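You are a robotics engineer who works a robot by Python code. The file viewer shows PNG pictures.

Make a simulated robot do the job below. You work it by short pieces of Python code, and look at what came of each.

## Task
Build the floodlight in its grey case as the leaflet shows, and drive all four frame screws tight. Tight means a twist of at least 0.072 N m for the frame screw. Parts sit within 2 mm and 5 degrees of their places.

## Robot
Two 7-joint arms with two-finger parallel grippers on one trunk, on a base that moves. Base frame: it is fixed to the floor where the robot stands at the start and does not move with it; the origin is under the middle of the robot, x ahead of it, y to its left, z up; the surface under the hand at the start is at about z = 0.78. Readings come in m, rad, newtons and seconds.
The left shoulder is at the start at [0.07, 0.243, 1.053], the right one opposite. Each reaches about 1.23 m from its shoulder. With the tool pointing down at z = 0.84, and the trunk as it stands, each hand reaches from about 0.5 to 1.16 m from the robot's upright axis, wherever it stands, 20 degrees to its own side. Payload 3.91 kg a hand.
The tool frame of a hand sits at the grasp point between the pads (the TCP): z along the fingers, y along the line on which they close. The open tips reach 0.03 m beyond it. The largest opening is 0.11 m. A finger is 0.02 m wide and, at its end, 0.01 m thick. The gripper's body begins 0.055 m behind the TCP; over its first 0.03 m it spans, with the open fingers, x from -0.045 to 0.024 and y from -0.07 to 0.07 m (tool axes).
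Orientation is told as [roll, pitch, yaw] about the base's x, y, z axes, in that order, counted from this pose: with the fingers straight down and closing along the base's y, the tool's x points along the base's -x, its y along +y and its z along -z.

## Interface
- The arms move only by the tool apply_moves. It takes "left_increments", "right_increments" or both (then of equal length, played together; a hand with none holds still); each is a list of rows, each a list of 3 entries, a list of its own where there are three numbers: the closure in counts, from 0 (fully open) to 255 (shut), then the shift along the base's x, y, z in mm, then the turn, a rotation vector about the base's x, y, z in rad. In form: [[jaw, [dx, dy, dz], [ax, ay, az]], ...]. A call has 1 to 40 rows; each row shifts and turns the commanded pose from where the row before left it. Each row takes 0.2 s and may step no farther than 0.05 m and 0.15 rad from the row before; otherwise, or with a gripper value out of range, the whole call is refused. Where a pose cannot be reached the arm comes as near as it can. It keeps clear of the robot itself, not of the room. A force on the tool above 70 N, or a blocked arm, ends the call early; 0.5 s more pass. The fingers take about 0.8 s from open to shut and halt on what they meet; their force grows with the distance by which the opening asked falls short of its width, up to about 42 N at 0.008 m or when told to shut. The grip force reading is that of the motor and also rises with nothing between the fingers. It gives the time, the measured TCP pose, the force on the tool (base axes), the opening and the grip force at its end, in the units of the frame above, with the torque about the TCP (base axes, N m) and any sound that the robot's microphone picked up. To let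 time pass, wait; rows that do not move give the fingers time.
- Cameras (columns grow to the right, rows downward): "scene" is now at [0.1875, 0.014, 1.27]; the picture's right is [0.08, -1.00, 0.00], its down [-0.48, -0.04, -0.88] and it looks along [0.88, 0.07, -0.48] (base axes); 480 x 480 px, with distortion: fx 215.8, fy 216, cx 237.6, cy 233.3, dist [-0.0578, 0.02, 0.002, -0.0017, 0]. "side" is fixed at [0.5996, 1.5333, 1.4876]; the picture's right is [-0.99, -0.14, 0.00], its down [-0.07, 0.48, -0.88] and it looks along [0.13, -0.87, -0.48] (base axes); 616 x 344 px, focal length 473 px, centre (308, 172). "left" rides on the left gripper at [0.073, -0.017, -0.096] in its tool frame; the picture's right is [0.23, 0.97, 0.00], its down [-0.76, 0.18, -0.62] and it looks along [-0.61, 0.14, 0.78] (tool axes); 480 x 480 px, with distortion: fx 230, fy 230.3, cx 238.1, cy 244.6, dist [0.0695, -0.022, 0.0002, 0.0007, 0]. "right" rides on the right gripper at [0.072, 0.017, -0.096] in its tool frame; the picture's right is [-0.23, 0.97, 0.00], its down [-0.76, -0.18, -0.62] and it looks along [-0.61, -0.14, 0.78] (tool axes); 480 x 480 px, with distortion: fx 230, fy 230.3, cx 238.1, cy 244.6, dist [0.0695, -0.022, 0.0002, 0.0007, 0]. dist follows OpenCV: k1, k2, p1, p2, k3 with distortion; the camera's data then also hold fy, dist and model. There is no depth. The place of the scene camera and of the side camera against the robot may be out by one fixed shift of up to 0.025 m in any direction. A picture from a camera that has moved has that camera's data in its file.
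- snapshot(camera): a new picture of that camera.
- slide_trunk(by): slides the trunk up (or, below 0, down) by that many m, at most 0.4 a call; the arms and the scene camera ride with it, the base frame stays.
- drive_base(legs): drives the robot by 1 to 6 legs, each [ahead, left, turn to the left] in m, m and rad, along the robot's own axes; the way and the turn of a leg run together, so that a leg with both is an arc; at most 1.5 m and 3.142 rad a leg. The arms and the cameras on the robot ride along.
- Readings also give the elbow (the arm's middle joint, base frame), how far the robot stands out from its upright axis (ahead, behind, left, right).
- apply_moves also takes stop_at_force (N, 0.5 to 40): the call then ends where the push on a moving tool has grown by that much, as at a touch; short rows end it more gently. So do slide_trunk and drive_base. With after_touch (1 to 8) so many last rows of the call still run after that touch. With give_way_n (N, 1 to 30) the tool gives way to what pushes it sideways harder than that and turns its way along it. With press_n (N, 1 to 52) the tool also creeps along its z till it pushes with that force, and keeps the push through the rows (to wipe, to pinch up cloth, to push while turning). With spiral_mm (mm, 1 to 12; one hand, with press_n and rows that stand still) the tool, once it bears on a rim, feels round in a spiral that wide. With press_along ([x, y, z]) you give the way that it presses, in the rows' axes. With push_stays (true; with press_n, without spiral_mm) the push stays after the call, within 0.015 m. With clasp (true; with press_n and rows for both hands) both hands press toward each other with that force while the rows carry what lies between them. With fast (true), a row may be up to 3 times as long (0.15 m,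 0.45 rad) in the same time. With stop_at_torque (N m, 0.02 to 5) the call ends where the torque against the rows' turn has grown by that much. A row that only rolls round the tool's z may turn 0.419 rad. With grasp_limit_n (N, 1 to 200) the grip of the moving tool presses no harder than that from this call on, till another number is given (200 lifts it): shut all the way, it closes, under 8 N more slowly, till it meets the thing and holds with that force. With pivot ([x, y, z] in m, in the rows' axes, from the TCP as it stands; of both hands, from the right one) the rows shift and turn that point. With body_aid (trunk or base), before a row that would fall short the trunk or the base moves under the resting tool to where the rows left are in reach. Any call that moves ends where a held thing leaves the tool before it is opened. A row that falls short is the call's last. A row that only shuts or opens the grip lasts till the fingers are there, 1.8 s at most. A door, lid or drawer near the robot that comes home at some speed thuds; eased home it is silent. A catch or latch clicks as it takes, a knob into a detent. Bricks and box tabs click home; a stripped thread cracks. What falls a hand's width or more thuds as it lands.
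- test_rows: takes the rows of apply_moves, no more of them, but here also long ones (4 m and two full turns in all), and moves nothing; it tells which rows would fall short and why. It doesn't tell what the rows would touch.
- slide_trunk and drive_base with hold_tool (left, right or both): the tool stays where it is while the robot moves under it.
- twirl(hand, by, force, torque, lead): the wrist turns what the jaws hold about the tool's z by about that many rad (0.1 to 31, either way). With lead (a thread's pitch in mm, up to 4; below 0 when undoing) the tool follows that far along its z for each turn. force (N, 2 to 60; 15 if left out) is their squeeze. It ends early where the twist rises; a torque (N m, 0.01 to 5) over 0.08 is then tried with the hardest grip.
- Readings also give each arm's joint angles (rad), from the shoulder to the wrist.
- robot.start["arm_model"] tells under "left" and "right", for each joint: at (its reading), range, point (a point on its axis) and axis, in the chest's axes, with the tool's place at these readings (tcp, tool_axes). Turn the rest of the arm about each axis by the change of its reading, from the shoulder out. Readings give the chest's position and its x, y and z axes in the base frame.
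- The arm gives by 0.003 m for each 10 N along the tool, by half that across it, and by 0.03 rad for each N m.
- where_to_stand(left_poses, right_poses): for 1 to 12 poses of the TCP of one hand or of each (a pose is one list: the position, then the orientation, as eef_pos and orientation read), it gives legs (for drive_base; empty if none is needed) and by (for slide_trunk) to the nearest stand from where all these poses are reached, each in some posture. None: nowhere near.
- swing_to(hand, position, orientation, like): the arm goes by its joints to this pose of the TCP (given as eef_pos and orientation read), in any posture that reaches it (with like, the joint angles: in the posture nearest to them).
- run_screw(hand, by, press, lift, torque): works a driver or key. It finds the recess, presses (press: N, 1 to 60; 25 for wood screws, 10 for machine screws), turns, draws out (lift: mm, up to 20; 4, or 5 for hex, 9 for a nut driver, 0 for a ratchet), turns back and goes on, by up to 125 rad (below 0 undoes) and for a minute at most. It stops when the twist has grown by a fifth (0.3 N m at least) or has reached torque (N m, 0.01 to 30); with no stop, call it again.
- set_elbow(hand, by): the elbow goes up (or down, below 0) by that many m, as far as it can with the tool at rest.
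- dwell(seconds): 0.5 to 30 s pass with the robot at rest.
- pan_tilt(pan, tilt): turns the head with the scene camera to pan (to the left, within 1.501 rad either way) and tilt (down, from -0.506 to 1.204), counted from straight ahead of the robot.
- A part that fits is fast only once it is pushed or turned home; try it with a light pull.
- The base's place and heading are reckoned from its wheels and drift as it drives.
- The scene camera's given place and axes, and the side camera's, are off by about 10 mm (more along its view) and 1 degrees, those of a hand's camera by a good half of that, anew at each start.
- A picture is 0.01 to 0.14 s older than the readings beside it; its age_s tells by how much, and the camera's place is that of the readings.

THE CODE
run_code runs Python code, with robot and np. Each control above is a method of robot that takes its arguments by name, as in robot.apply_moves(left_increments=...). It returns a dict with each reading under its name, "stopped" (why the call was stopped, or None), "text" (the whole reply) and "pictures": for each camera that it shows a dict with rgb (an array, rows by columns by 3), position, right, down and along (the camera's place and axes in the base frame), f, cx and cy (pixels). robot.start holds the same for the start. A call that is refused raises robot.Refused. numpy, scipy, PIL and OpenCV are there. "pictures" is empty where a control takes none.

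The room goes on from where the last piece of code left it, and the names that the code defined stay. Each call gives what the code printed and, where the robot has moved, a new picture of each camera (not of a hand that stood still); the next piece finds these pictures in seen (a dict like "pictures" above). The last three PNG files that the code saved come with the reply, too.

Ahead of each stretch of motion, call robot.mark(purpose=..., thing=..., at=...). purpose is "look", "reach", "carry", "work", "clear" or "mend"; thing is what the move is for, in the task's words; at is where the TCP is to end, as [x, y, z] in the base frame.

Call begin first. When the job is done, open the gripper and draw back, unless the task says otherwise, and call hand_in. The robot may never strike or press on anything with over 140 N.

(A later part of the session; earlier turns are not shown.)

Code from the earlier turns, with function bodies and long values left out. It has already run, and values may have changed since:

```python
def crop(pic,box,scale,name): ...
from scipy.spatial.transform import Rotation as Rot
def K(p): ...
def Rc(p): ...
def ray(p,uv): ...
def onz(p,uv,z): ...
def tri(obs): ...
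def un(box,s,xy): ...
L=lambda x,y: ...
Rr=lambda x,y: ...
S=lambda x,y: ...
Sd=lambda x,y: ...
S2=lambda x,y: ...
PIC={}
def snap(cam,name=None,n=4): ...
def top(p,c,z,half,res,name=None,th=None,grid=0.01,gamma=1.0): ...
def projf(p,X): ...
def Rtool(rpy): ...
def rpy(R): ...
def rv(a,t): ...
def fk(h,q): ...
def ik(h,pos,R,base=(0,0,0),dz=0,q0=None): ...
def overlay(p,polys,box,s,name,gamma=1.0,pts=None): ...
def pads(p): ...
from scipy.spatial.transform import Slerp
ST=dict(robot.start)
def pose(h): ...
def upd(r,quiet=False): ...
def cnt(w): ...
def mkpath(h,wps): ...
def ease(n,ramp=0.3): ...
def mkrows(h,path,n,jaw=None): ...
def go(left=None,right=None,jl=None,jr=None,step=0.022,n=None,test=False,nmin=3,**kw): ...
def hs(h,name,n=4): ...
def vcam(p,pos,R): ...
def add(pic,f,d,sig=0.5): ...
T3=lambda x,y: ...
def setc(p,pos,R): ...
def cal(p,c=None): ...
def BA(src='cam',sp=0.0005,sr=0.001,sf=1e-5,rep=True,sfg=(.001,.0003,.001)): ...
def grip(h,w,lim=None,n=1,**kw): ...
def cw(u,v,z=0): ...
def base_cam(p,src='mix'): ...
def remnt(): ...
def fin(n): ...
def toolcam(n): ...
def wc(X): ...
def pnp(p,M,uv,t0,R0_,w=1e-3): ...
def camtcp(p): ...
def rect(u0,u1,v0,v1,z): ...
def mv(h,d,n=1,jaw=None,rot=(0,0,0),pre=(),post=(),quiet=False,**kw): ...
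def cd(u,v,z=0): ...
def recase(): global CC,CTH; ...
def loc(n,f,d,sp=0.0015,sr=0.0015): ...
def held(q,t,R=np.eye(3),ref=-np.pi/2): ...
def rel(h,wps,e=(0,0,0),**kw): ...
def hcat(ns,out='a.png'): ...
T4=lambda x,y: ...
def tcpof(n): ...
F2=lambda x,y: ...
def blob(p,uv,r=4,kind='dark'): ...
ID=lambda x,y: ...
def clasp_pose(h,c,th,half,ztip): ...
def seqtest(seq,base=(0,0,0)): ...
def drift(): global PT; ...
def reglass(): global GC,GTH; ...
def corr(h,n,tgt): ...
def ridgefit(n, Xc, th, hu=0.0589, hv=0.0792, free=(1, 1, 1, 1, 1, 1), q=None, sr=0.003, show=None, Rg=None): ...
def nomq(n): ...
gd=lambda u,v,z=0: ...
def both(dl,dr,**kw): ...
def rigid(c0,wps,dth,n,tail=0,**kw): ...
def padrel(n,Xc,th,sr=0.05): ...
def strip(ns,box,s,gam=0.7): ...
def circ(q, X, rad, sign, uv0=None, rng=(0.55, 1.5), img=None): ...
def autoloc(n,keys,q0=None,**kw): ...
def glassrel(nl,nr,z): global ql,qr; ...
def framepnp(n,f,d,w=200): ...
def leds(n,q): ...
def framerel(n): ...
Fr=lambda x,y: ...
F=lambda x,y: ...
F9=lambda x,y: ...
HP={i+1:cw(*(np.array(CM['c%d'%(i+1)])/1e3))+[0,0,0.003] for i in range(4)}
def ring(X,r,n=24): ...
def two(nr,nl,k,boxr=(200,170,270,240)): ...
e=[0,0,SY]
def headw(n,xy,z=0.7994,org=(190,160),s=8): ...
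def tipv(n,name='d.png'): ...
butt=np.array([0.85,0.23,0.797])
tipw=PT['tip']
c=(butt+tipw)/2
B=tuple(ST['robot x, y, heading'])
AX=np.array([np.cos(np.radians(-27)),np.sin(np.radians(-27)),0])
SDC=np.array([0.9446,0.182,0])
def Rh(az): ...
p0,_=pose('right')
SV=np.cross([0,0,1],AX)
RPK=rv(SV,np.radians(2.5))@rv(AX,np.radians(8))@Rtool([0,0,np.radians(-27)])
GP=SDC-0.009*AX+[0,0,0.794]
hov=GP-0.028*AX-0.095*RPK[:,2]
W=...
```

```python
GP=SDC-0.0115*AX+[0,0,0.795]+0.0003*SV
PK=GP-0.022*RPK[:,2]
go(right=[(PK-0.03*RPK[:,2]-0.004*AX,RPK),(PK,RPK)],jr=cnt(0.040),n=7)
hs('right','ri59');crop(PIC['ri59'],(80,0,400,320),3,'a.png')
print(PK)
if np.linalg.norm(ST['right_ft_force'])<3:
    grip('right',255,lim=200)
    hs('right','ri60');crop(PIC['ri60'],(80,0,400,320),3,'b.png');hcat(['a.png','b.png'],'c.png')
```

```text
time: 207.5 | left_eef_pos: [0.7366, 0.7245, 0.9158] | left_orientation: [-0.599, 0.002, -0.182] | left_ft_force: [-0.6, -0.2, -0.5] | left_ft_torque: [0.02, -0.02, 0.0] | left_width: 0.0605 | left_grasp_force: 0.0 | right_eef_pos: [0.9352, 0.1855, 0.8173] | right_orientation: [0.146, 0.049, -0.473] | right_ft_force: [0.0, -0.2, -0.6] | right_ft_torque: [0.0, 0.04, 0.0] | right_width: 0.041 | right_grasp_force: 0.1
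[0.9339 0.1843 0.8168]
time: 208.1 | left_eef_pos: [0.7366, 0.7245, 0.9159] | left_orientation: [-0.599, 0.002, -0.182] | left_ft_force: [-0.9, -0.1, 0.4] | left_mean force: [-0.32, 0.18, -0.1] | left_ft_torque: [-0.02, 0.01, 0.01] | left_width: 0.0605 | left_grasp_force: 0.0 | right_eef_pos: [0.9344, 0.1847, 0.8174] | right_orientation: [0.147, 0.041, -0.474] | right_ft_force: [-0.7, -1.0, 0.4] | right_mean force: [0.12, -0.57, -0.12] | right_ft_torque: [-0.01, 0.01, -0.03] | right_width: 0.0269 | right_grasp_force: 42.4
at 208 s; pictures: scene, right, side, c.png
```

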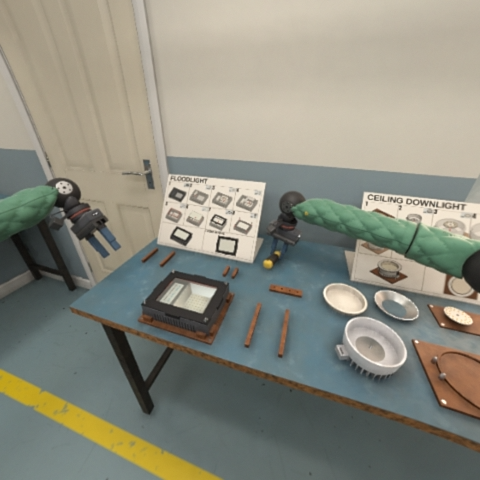

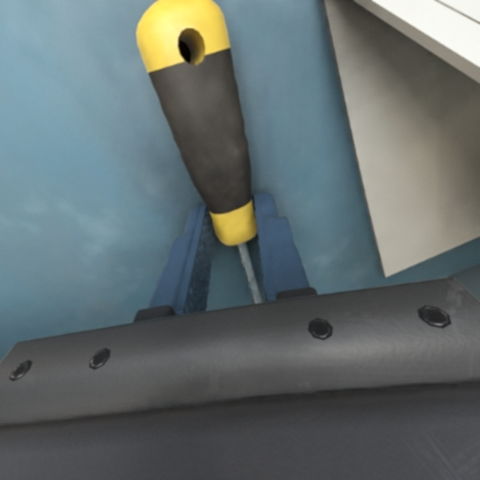

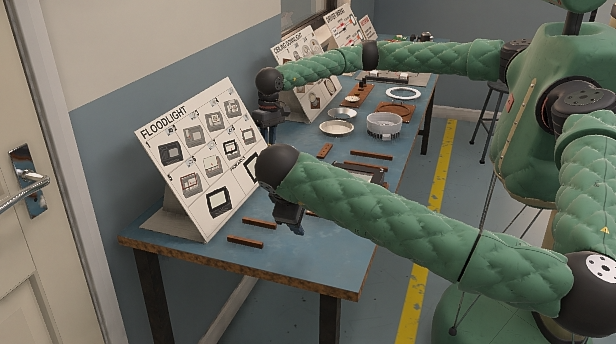

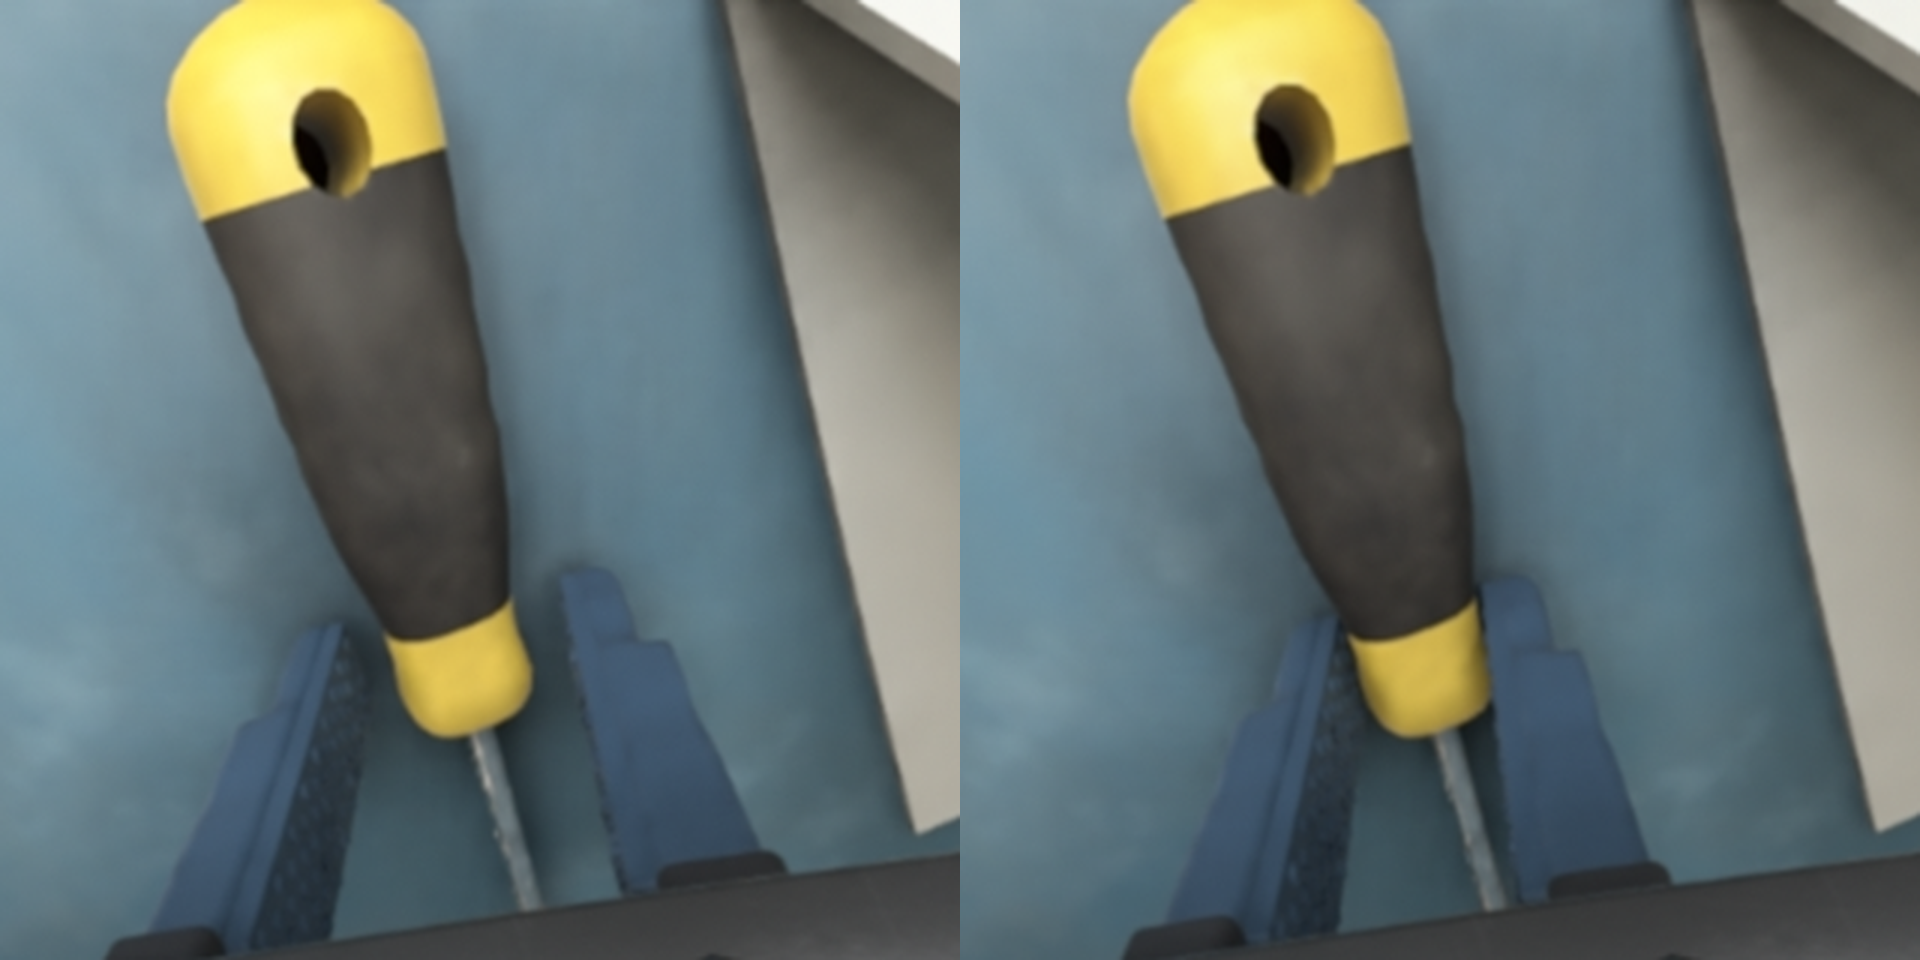

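```python
PKq=nomq('ri60');PKr=pose('right')
AZ=np.radians(120);RH=Rh(AZ);HA=np.array([0.745,0.27,0.98]);HR=HA-0.0225*RH[:,2]
robot.mark(purpose='carry',thing='screwdriver',at=HR.tolist())
go(right=[(PK-0.025*RPK[:,2]-0.003*AX,RPK),(PK-0.055*RPK[:,2]-0.02*AX,RPK)],n=5)
hs('right','ri61');crop(PIC['ri61'],(80,0,400,320),3,'a.png')
LY=np.radians(30);RL=Rtool([0,0,LY])
sl=Slerp([0,1],Rot.from_matrix(np.array([RPK,RH])))
WR=[(np.array([0.875,0.185,0.92]),sl(0.12).as_matrix()),(np.array([0.81,0.21,0.965]),sl(0.6).as_matrix()),(HR,RH)]
WL=[(np.array([0.735,0.60,1.02]),[-0.35,0,0.1]),(np.array([0.74,0.40,1.105]),[-0.05,0,0.45]),(HA+[0,0,0.135],RL)]
go(left=WL,right=WR,jl=cnt(0.056),test=True)
print(seqtest({'left':[(HA+[0,0,0.135],RL),(HA+[0,0,0.0535],RL)],'right':[(HR,RH),(HR,RH)]}))
```

```text
time: 209.4 | left_eef_pos: [0.7366, 0.7246, 0.9158] | left_orientation: [-0.599, 0.002, -0.182] | left_ft_force: [-0.3, -0.7, 0.2] | left_ft_torque: [-0.02, -0.01, -0.02] | left_width: 0.0605 | left_grasp_force: 0.1 | right_eef_pos: [0.9146, 0.186, 0.872] | right_orientation: [0.142, 0.047, -0.468] | right_ft_force: [-0.2, -0.3, -0.5] | right_ft_torque: [-0.03, 0.0, -0.01] | right_width: 0.0269 | right_grasp_force: 42.4
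24 [(np.float64(31.2), np.float64(0.07)), (np.float64(15.6), np.float64(0.097))] every row is in reach
every row is in reach
at 209 s; pictures: scene, right, side, a.png
```

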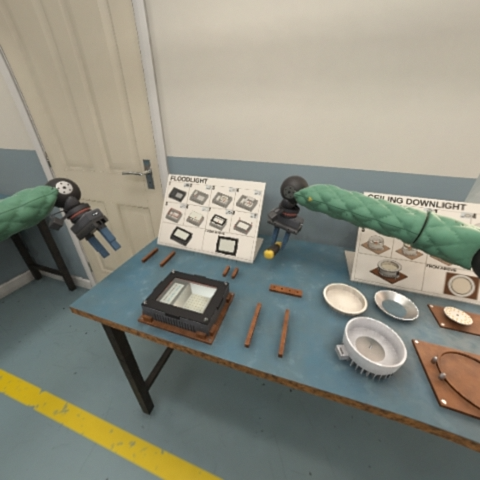

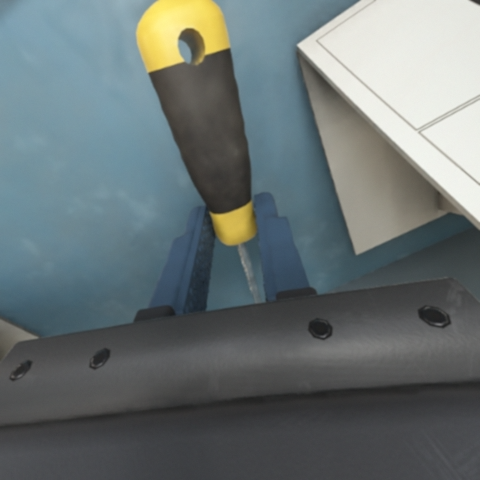

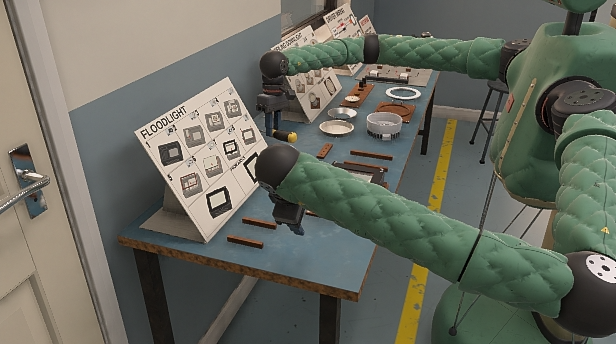

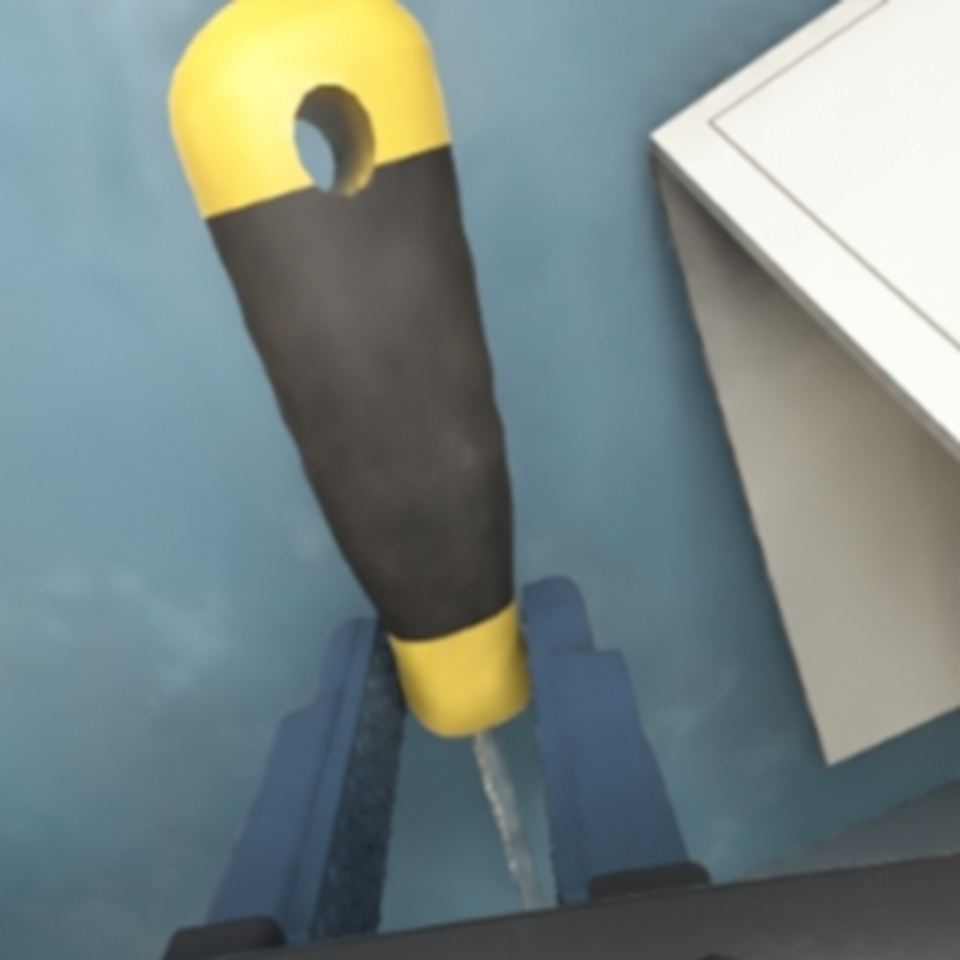

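```python
go(left=WL,right=WR,jl=cnt(0.056))
print(ST['right_elbow'],ST['left_elbow'],ST['left_joint angles'],ST['right_joint angles'],ST['chest position'])
hs('right','ri62');hs('left','le66');crop(PIC['ri62'],(80,0,400,320),3,'a.png');crop(PIC['le66'],(80,0,400,320),3,'b.png');hcat(['a.png','b.png'],'c.png')
```

```text
time: 215.4 | left_eef_pos: [0.7454, 0.2745, 1.1165] | left_orientation: [-0.004, 0.001, 0.52] | left_ft_force: [0.1, 0.3, -0.1] | left_ft_torque: [0.02, 0.0, -0.01] | left_width: 0.0562 | left_grasp_force: 0.0 | right_eef_pos: [0.7585, 0.2437, 0.9851] | right_orientation: [0.482, 1.545, -0.56] | right_ft_force: [-0.2, -0.2, -1.0] | right_ft_torque: [-0.02, -0.02, -0.02] | right_width: 0.0269 | right_grasp_force: 41.3 | the right forearm leant on something, up to 70 N | stops so far: 1 | stopped in row 24 (right hand): the arm was blocked (forearm on something outside); the commanded pose is now the measured one
[0.5613, -0.3144, 0.8778] [0.5657, 0.7298, 1.1943] [1.861, 0.532, -1.415, 1.824, 1.885, -1.789, 1.81] [1.133, 0.688, -1.072, 1.785, -0.466, 1.098, -1.276] [0.0703, 0.2171, 1.0465]
at 215 s; hardest press of base, trunk or arm so far: 65 N; pictures: scene, right, left, side, c.png
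```

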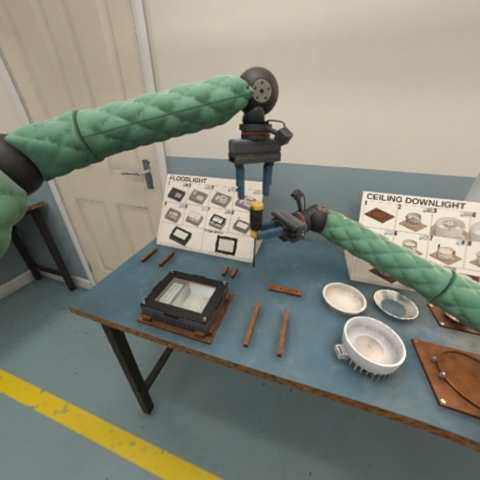

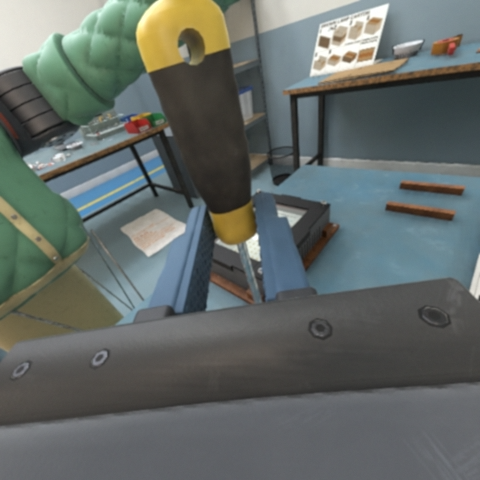

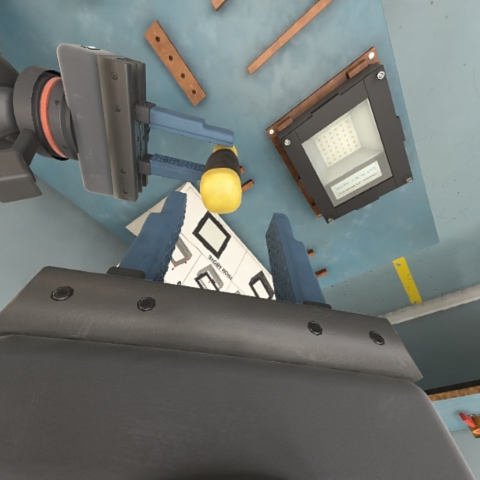

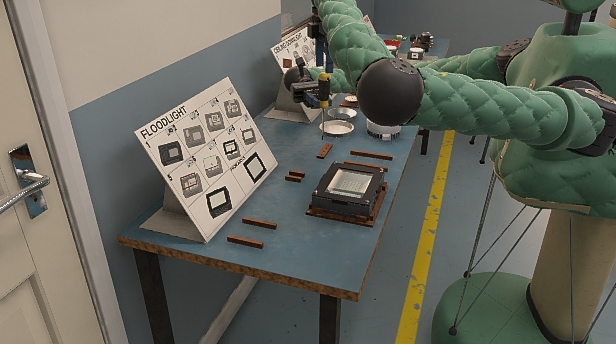

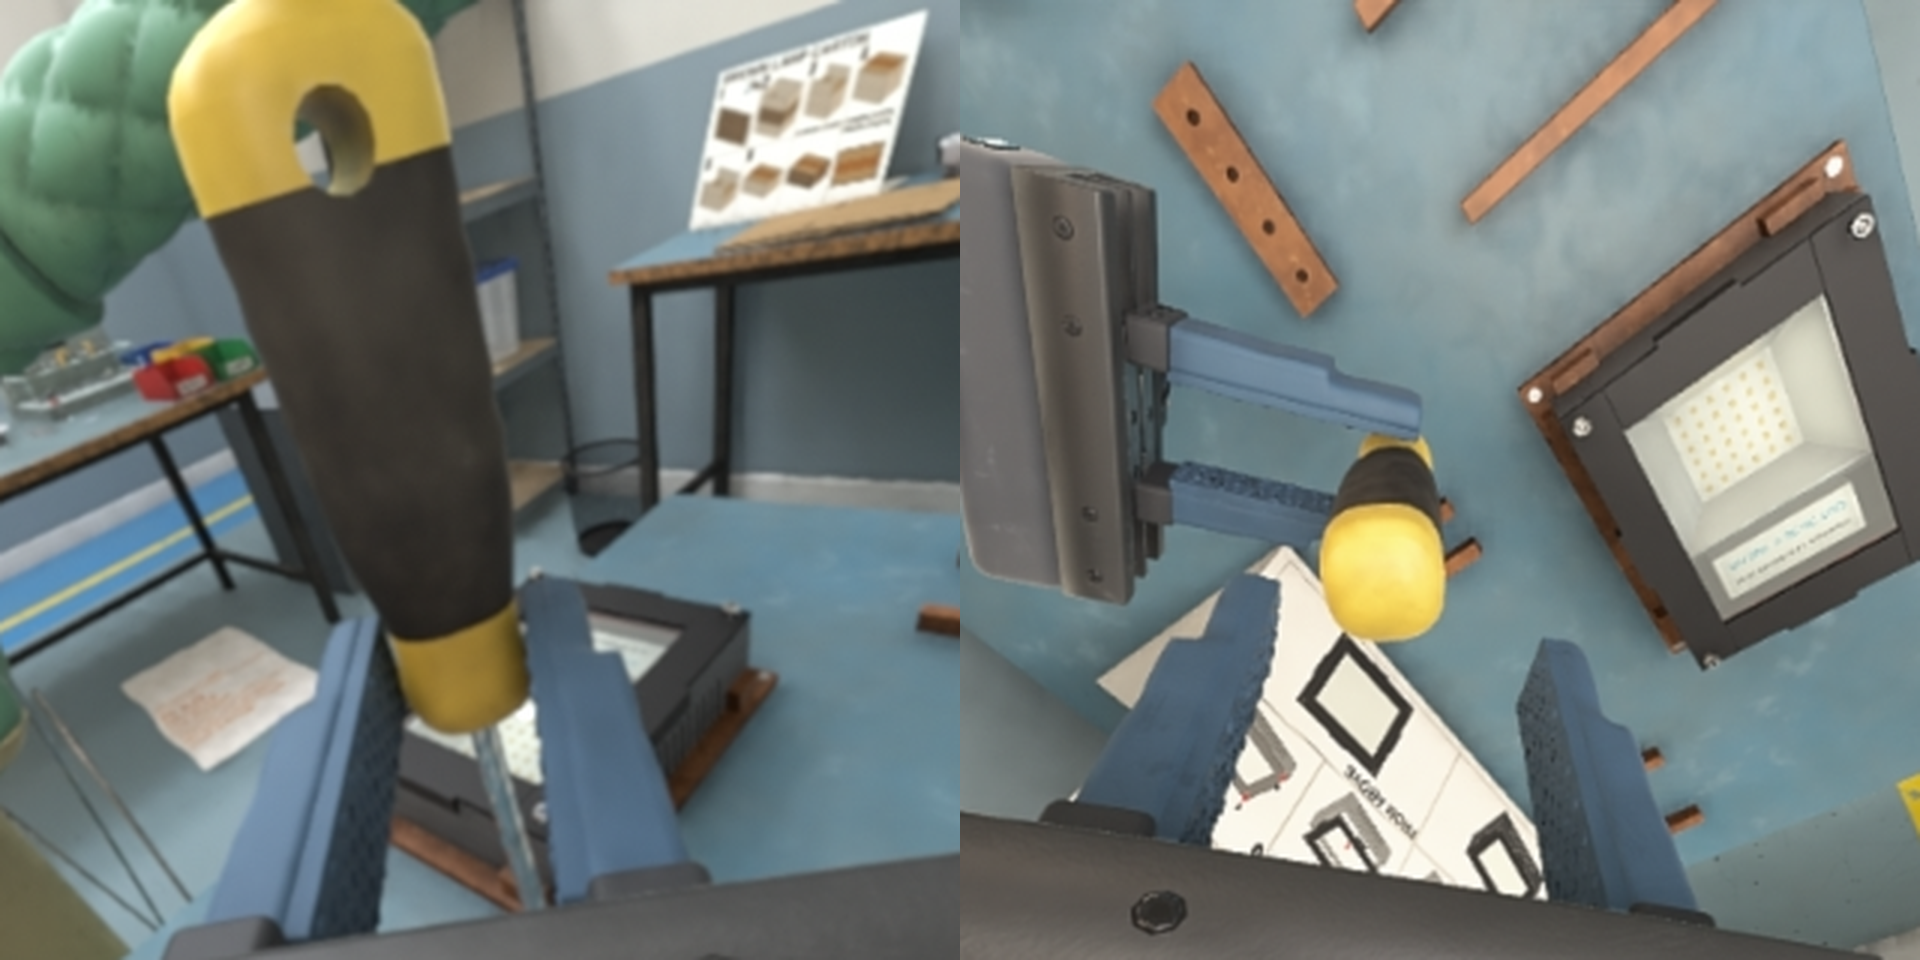

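```python
robot.mark(purpose='mend',thing='right elbow clear of the bench',at=pose('right')[0].tolist())
r=robot.set_elbow(hand='right',by=0.16);upd(r);print(r['text'][-600:])
print(ST['right_elbow'],ST['right_joint angles'])
snap('scene','scM');snap('side','siM')
print([n for n in PIC if n[:2] in('sc','si')])
```

```text
time: 217.2 | left_eef_pos: [0.7457, 0.2743, 1.1161] | left_orientation: [-0.004, 0.001, 0.52] | left_ft_force: [-0.4, 0.0, -0.4] | left_ft_torque: [0.0, -0.02, 0.01] | left_width: 0.0562 | left_grasp_force: 0.1 | right_eef_pos: [0.7588, 0.2436, 0.9851] | right_orientation: [0.48, 1.542, -0.563] | right_ft_force: [0.0, 0.0, -0.4] | right_ft_torque: [-0.03, -0.01, 0.02] | right_width: 0.0269 | right_grasp_force: 41.6 | stops so far: 1
.542, -0.563]
right_ft_force: [0.0, 0.0, -0.4]
right_ft_torque: [-0.03, -0.01, 0.02]
right_width: 0.0269
right_grasp_force: 41.6
right_joint angles: [1.545, 0.757, -1.623, 1.785, -0.026, 1.016, -1.651]
right_elbow: [0.5795, -0.342, 1.0309]
trunk travel left (down, up): [-0.492, 0.448]
robot x, y, heading: [0.0621, 0.2176, 0.053]
stands out: [0.845, 0.27, 0.565, 0.672]
chest position: [0.0712, 0.2164, 1.045]
chest axes: [[0.9985, 0.0544, -0.0104], [-0.0544, 0.9985, 0.0009], [0.0104, -0.0003, 0.9999]]
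head pan, tilt: [0.075, 0.489]
hardest press of base, trunk or arm so far: 65 N
stops so far: 1
[0.5795, -0.342, 1.0309] [1.545, 0.757, -1.623, 1.785, -0.026, 1.016, -1.651]
['sc0', 'si0', 'sc1', 'scM', 'siM']
at 217 s; hardest press of base, trunk or arm so far: 65 N; pictures: scene, side
```

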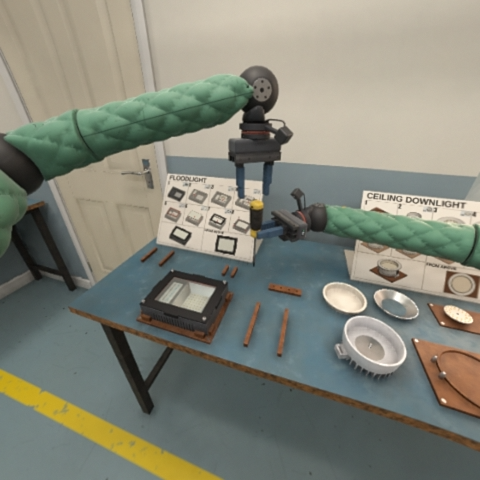

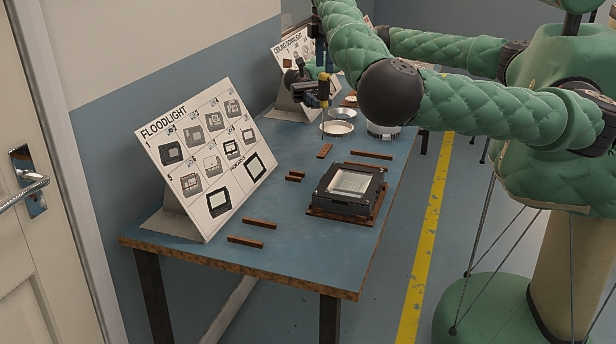

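```python
E=np.array([[0.5613,-0.3144,0.781],[0.5613,-0.3144,0.8778],[0.66,-0.19,0.781],[0.66,-0.19,0.9]])
overlay(PIC['sc0'],[],(240,230,480,400),4,'a.png',1.0,pts=E)
overlay(PIC['si0'],[],(300,40,460,150),6,'b.png',1.0,pts=E)
hcat(['a.png','b.png'],'c.png')
crop(PIC['sc1'],(310,260,480,440),5,'a.png');crop(PIC['scM'],(310,260,480,440),5,'b.png');hcat(['a.png','b.png'],'d.png')
```

```text
at 217 s; hardest press of base, trunk or arm so far: 65 N; pictures: c.png, d.png
```

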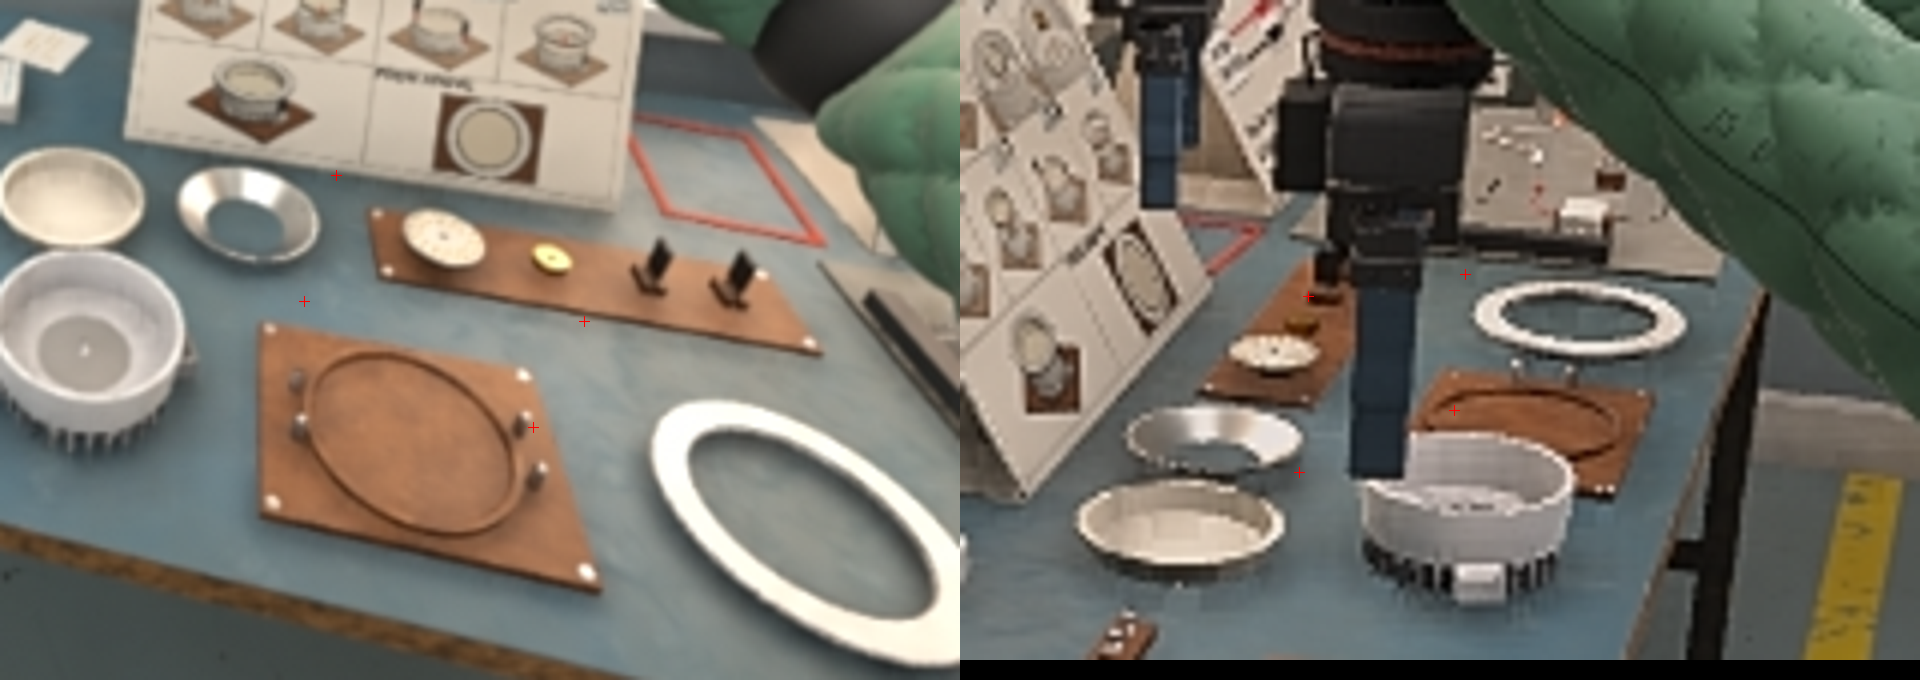

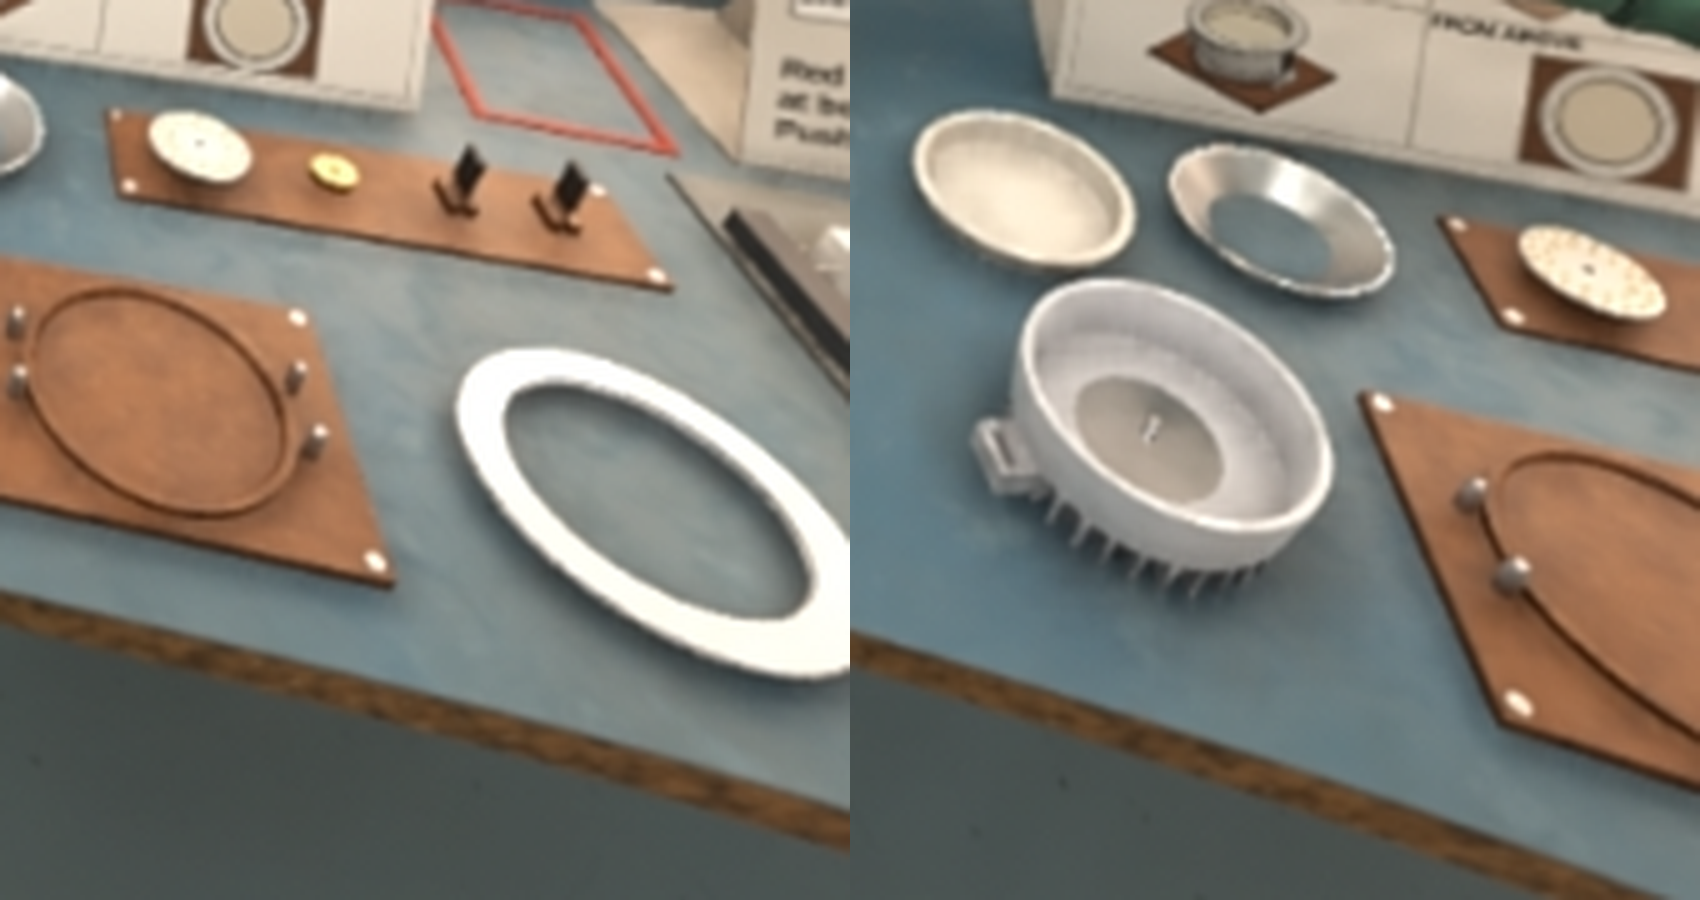

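```python
tq=toolcam('ri62')
def rayd(q,uv):
    X=onz(q,uv,q['position'][2]+np.sign(np.array(q['along'])[2])*0.1);d=X-q['position'];return d/np.linalg.norm(d)
def bis(q,a,b):
    da,db=rayd(q,a),rayd(q,b);m=da+db;return m/np.linalg.norm(m),np.arccos(da@db)/2
f=lambda xy:un((80,0),3,xy)
for a,b in [((205,217),(450,145)),((388,635),(515,600)),((474,735),(497,730)),((522,908),(544,905))]:
    m,ha=bis(tq,f(a),f(b));t=(0.0222-tq['position'][2])/m[2];print(((tq['position']+t*m)*1e3).round(2),'dia',2e3*t*np.sin(ha))
# from the pick
for a,z in [(-0.1,0.798),(0,0.795),(0.1,0.792)]: print((PKq['R'].T@(SDC+a*AX+[0,0,z]+0.0003*SV-PKq['tcp'])*1e3).round(1))
qr=nomq('ri62');print(qr['tcp'],qr['R'],pose('right'))
```

```text
[72.59  0.37 22.2 ] dia 32.18758294958493
[ 9.17  0.37 22.2 ] dia 24.504494417280483
[-18.86   0.63  22.2 ] dia 4.983078120943968
[-78.21   0.09  22.2 ] dia 5.819256583984877
[89.8 -1.4 22.9]
[-10.2  -1.1  21.9]
[-110.2   -0.7   20.8]
[0.7586 0.2441 0.9847] [[-0.0218  0.8632 -0.5044]
 [ 0.014   0.5047  0.8632]
 [ 0.9997  0.0118 -0.023 ]] (array([0.7588, 0.2436, 0.9851]), array([[-0.0243,  0.8638, -0.5033],
       [ 0.0154,  0.5037,  0.8637],
       [ 0.9996,  0.0133, -0.0255]]))
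at 217 s; hardest press of base, trunk or arm so far: 65 N; pictures: none, as the robot has not moved
```

```python
def sdw(qr):
    b=qr['tcp']+qr['R']@np.array([0.0898,0.0003,0.0229]);d=qr['R']@np.array([-1,0,-0.0105]);d/=np.linalg.norm(d)
    y=qr['R'][:,2]-d*(qr['R'][:,2]@d);y/=np.linalg.norm(y);return b,np.c_[np.cross(y,d),y,d]
def sdrings(b,R):
    a=np.linspace(0,2*np.pi,33)
    return [b+R[:,2]*s+r*(np.outer(np.cos(a),R[:,0])+np.outer(np.sin(a),R[:,1])) for s,r in [(0.0,0.005),(0.008,0.0155),(0.0172,0.0161),(0.0806,0.0123),(0.089,0.0134)]]+[np.array([b,b+0.2*R[:,2]])]
bw,Rw=sdw(qr);print(bw,rpy(Rw))
hs('left','le67');hs('right','ri63');bw2,Rw2=sdw(nomq('ri63'));print(bw2,rpy(Rw2))
overlay(nomq('le67'),sdrings(bw2,Rw2),(170,115,280,225),8,'a.png',0.8)
```

```text
[0.7453 0.2653 1.0739] [-0.0336 -0.0118  0.5291]
[0.7455 0.2652 1.0739] [-0.0348 -0.0124  0.5289]
at 217 s; hardest press of base, trunk or arm so far: 65 N; pictures: a.png
```

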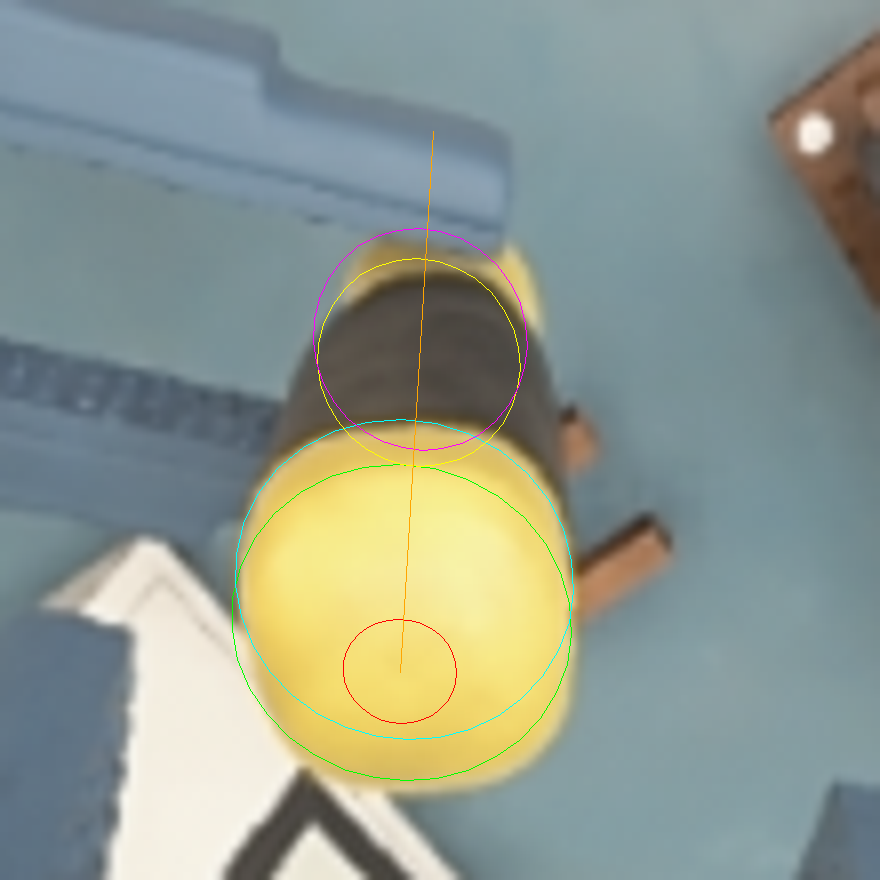

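```python
NH=PKq['R'].T@np.array([0,0,-1.])
def sdw(qr):
    b=qr['tcp']+qr['R']@np.array([0.0898,0.0003,0.0232]);d=qr['R']@np.array([-1,0,0.014]);d/=np.linalg.norm(d)
    y=qr['R']@NH;y=y-d*(y@d);y/=np.linalg.norm(y);return b,np.c_[np.cross(y,d),y,d]
bw,Rw=sdw(nomq('ri63'));LT=bw+0.035*Rw[:,2];print(LT,rpy(Rw))
robot.mark(purpose='reach',thing='screwdriver handle',at=LT.tolist())
go(left=[(bw-0.015*Rw[:,2],Rw),(LT,Rw)],n=8,jl=cnt(0.05))
hs('left','le68');hs('right','ri64')
def fingers(q,w):
    out=[]
    for s in(-1,1): out.append(np.array([q['tcp']+q['R']@np.array([x,s*w/2,z]) for x,z in [(-.01,-.04),(-.01,.03),(.01,.03),(.01,-.04)]]))
    return out
overlay(nomq('ri64'),fingers(nomq('le68'),ST['left_width']),(80,0,400,320),3,'a.png',0.8)
overlay(toolcam('le68'),sdrings(np.array([0,0,-0.035]),np.eye(3)),(110,100,370,360),3.69,'b.png',0.8);hcat(['a.png','b.png'],'c.png')
```

```text
[0.7459 0.2654 1.0389] [-0.012  -0.0107  0.6766]
time: 219.6 | left_eef_pos: [0.7461, 0.2679, 1.0379] | left_orientation: [-0.007, -0.012, 0.672] | left_ft_force: [0.3, 0.8, -0.2] | left_ft_torque: [-0.03, -0.03, 0.02] | left_width: 0.0504 | left_grasp_force: 0.1 | right_eef_pos: [0.7588, 0.2436, 0.9849] | right_orientation: [0.48, 1.542, -0.563] | right_ft_force: [0.9, -0.2, -0.4] | right_ft_torque: [-0.03, -0.03, 0.03] | right_width: 0.0269 | right_grasp_force: 41.8 | stops so far: 1
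at 220 s; hardest press of base, trunk or arm so far: 65 N; pictures: scene, left, side, c.png
```

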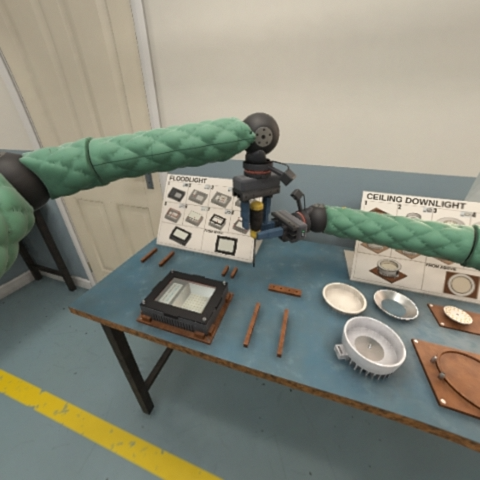

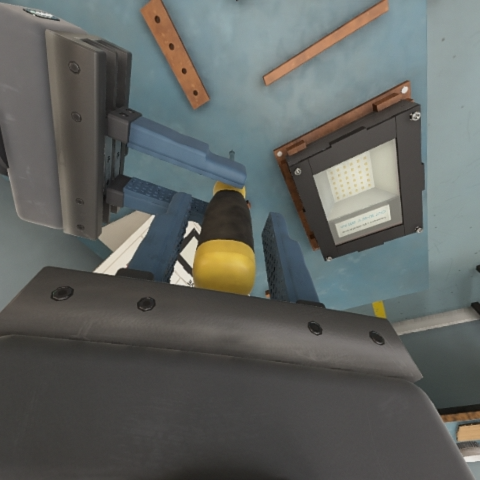

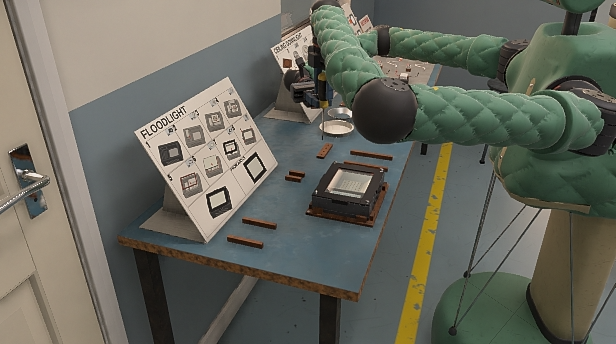

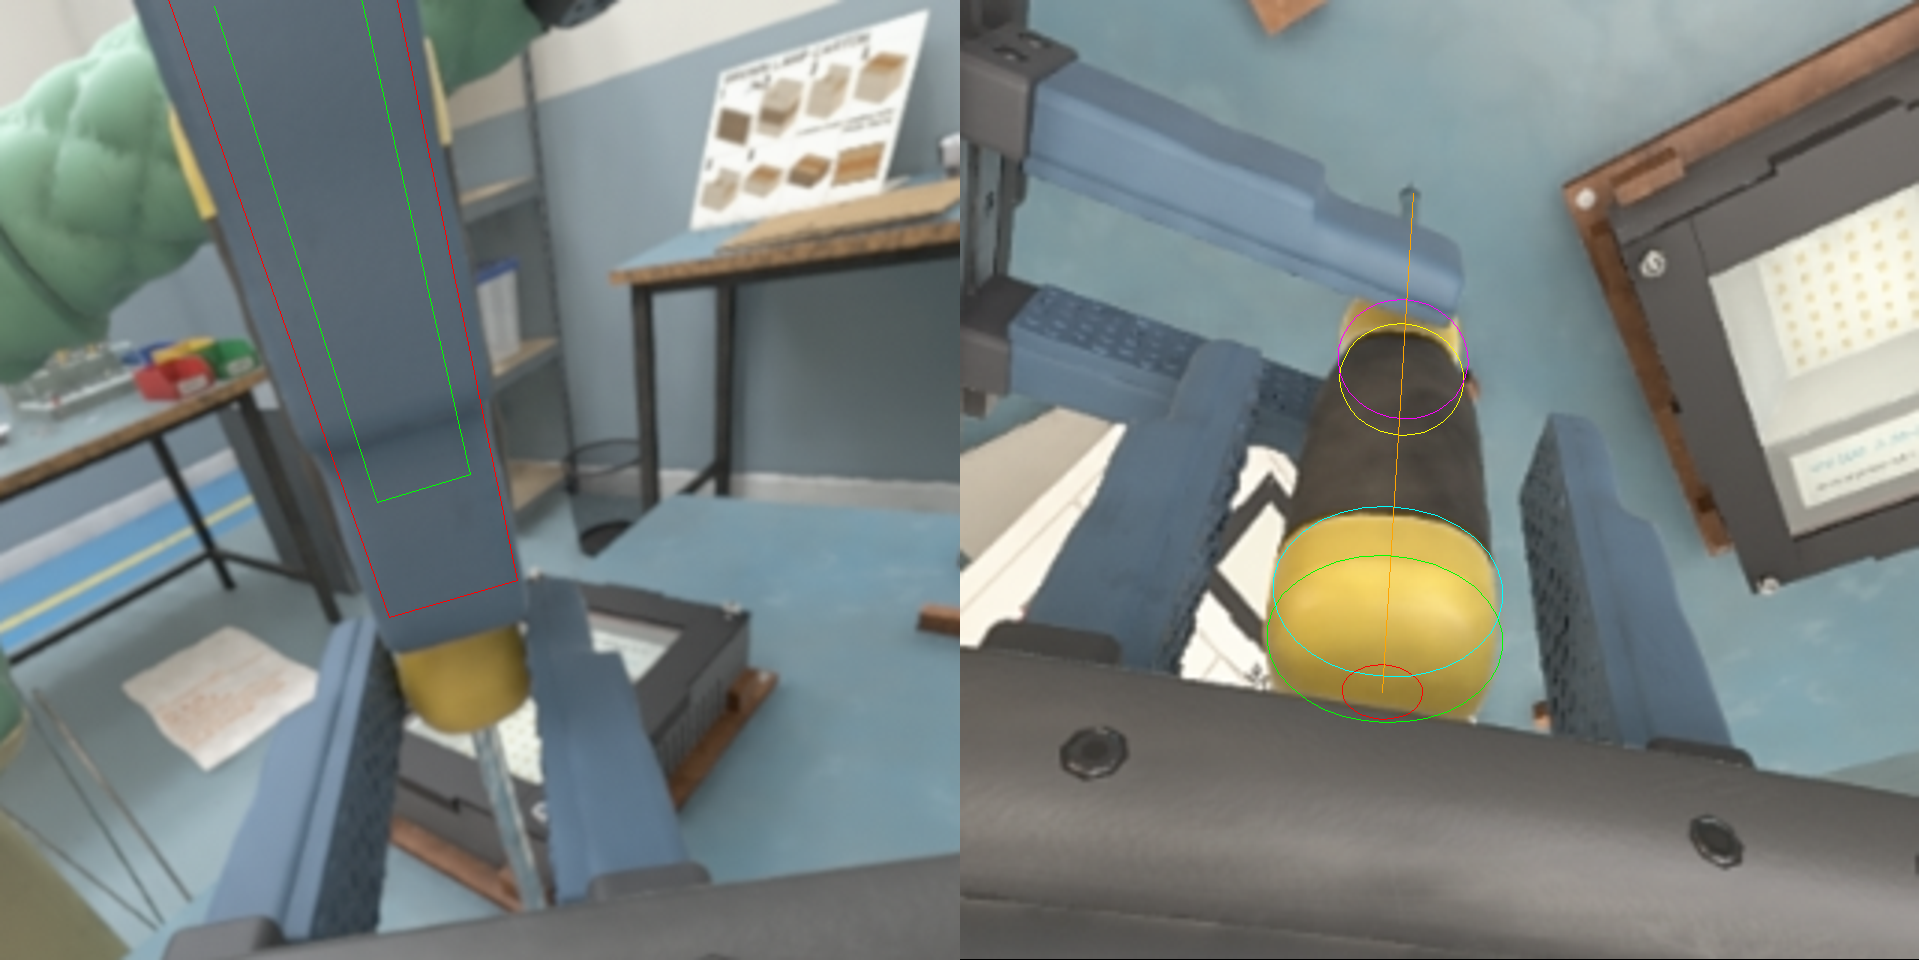

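```python
grip('left',255,lim=200)
assert 0.028<ST['left_width']<0.036 and ST['left_grasp_force']>30
hs('left','le69');hs('right','ri65')
HOL=pose('left');HOR=pose('right')
robot.mark(purpose='clear',thing='screwdriver (right hand lets go)',at=(HOR[0]-0.09*HOR[1][:,2]).tolist())
grip('right',0.05)
hs('left','le70');hs('right','ri66')
overlay(toolcam('le70'),sdrings(np.array([0,0,-0.036]),np.eye(3)),(170,130,290,300),5.5,'b.png',0.8)
crop(PIC['ri66'],(80,0,400,320),3,'a.png');hcat(['a.png','b.png'],'c.png')
```

```text
time: 220.6 | left_eef_pos: [0.7451, 0.2676, 1.0369] | left_orientation: [-0.012, -0.011, 0.673] | left_ft_force: [-0.7, -0.5, -0.3] | left_mean force: [0.14, -0.48, 0.55] | left_ft_torque: [-0.04, -0.03, -0.06] | left_width: 0.0288 | left_grasp_force: 42.0 | right_eef_pos: [0.7588, 0.2439, 0.9849] | right_orientation: [0.478, 1.545, -0.563] | right_ft_force: [0.2, -1.0, -1.4] | right_mean force: [0.14, 0.35, -1.27] | right_ft_torque: [0.02, 0.04, 0.07] | right_width: 0.0269 | right_grasp_force: 41.9 | stops so far: 1
time: 222.0 | left_eef_pos: [0.7451, 0.2675, 1.0364] | left_orientation: [-0.01, -0.012, 0.673] | left_ft_force: [0.0, -0.9, 0.4] | left_mean force: [-0.09, 0.04, -0.08] | left_ft_torque: [-0.01, 0.01, -0.05] | left_width: 0.0288 | left_grasp_force: 42.1 | right_eef_pos: [0.7593, 0.2446, 0.9859] | right_orientation: [0.506, 1.545, -0.537] | right_ft_force: [-0.5, 0.5, -0.4] | right_mean force: [0.06, 0.38, -0.23] | right_ft_torque: [-0.03, -0.02, 0.0] | right_width: 0.0496 | right_grasp_force: 0.0 | stops so far: 1
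at 222 s; hardest press of base, trunk or arm so far: 65 N; pictures: scene, right, left, side, c.png
```

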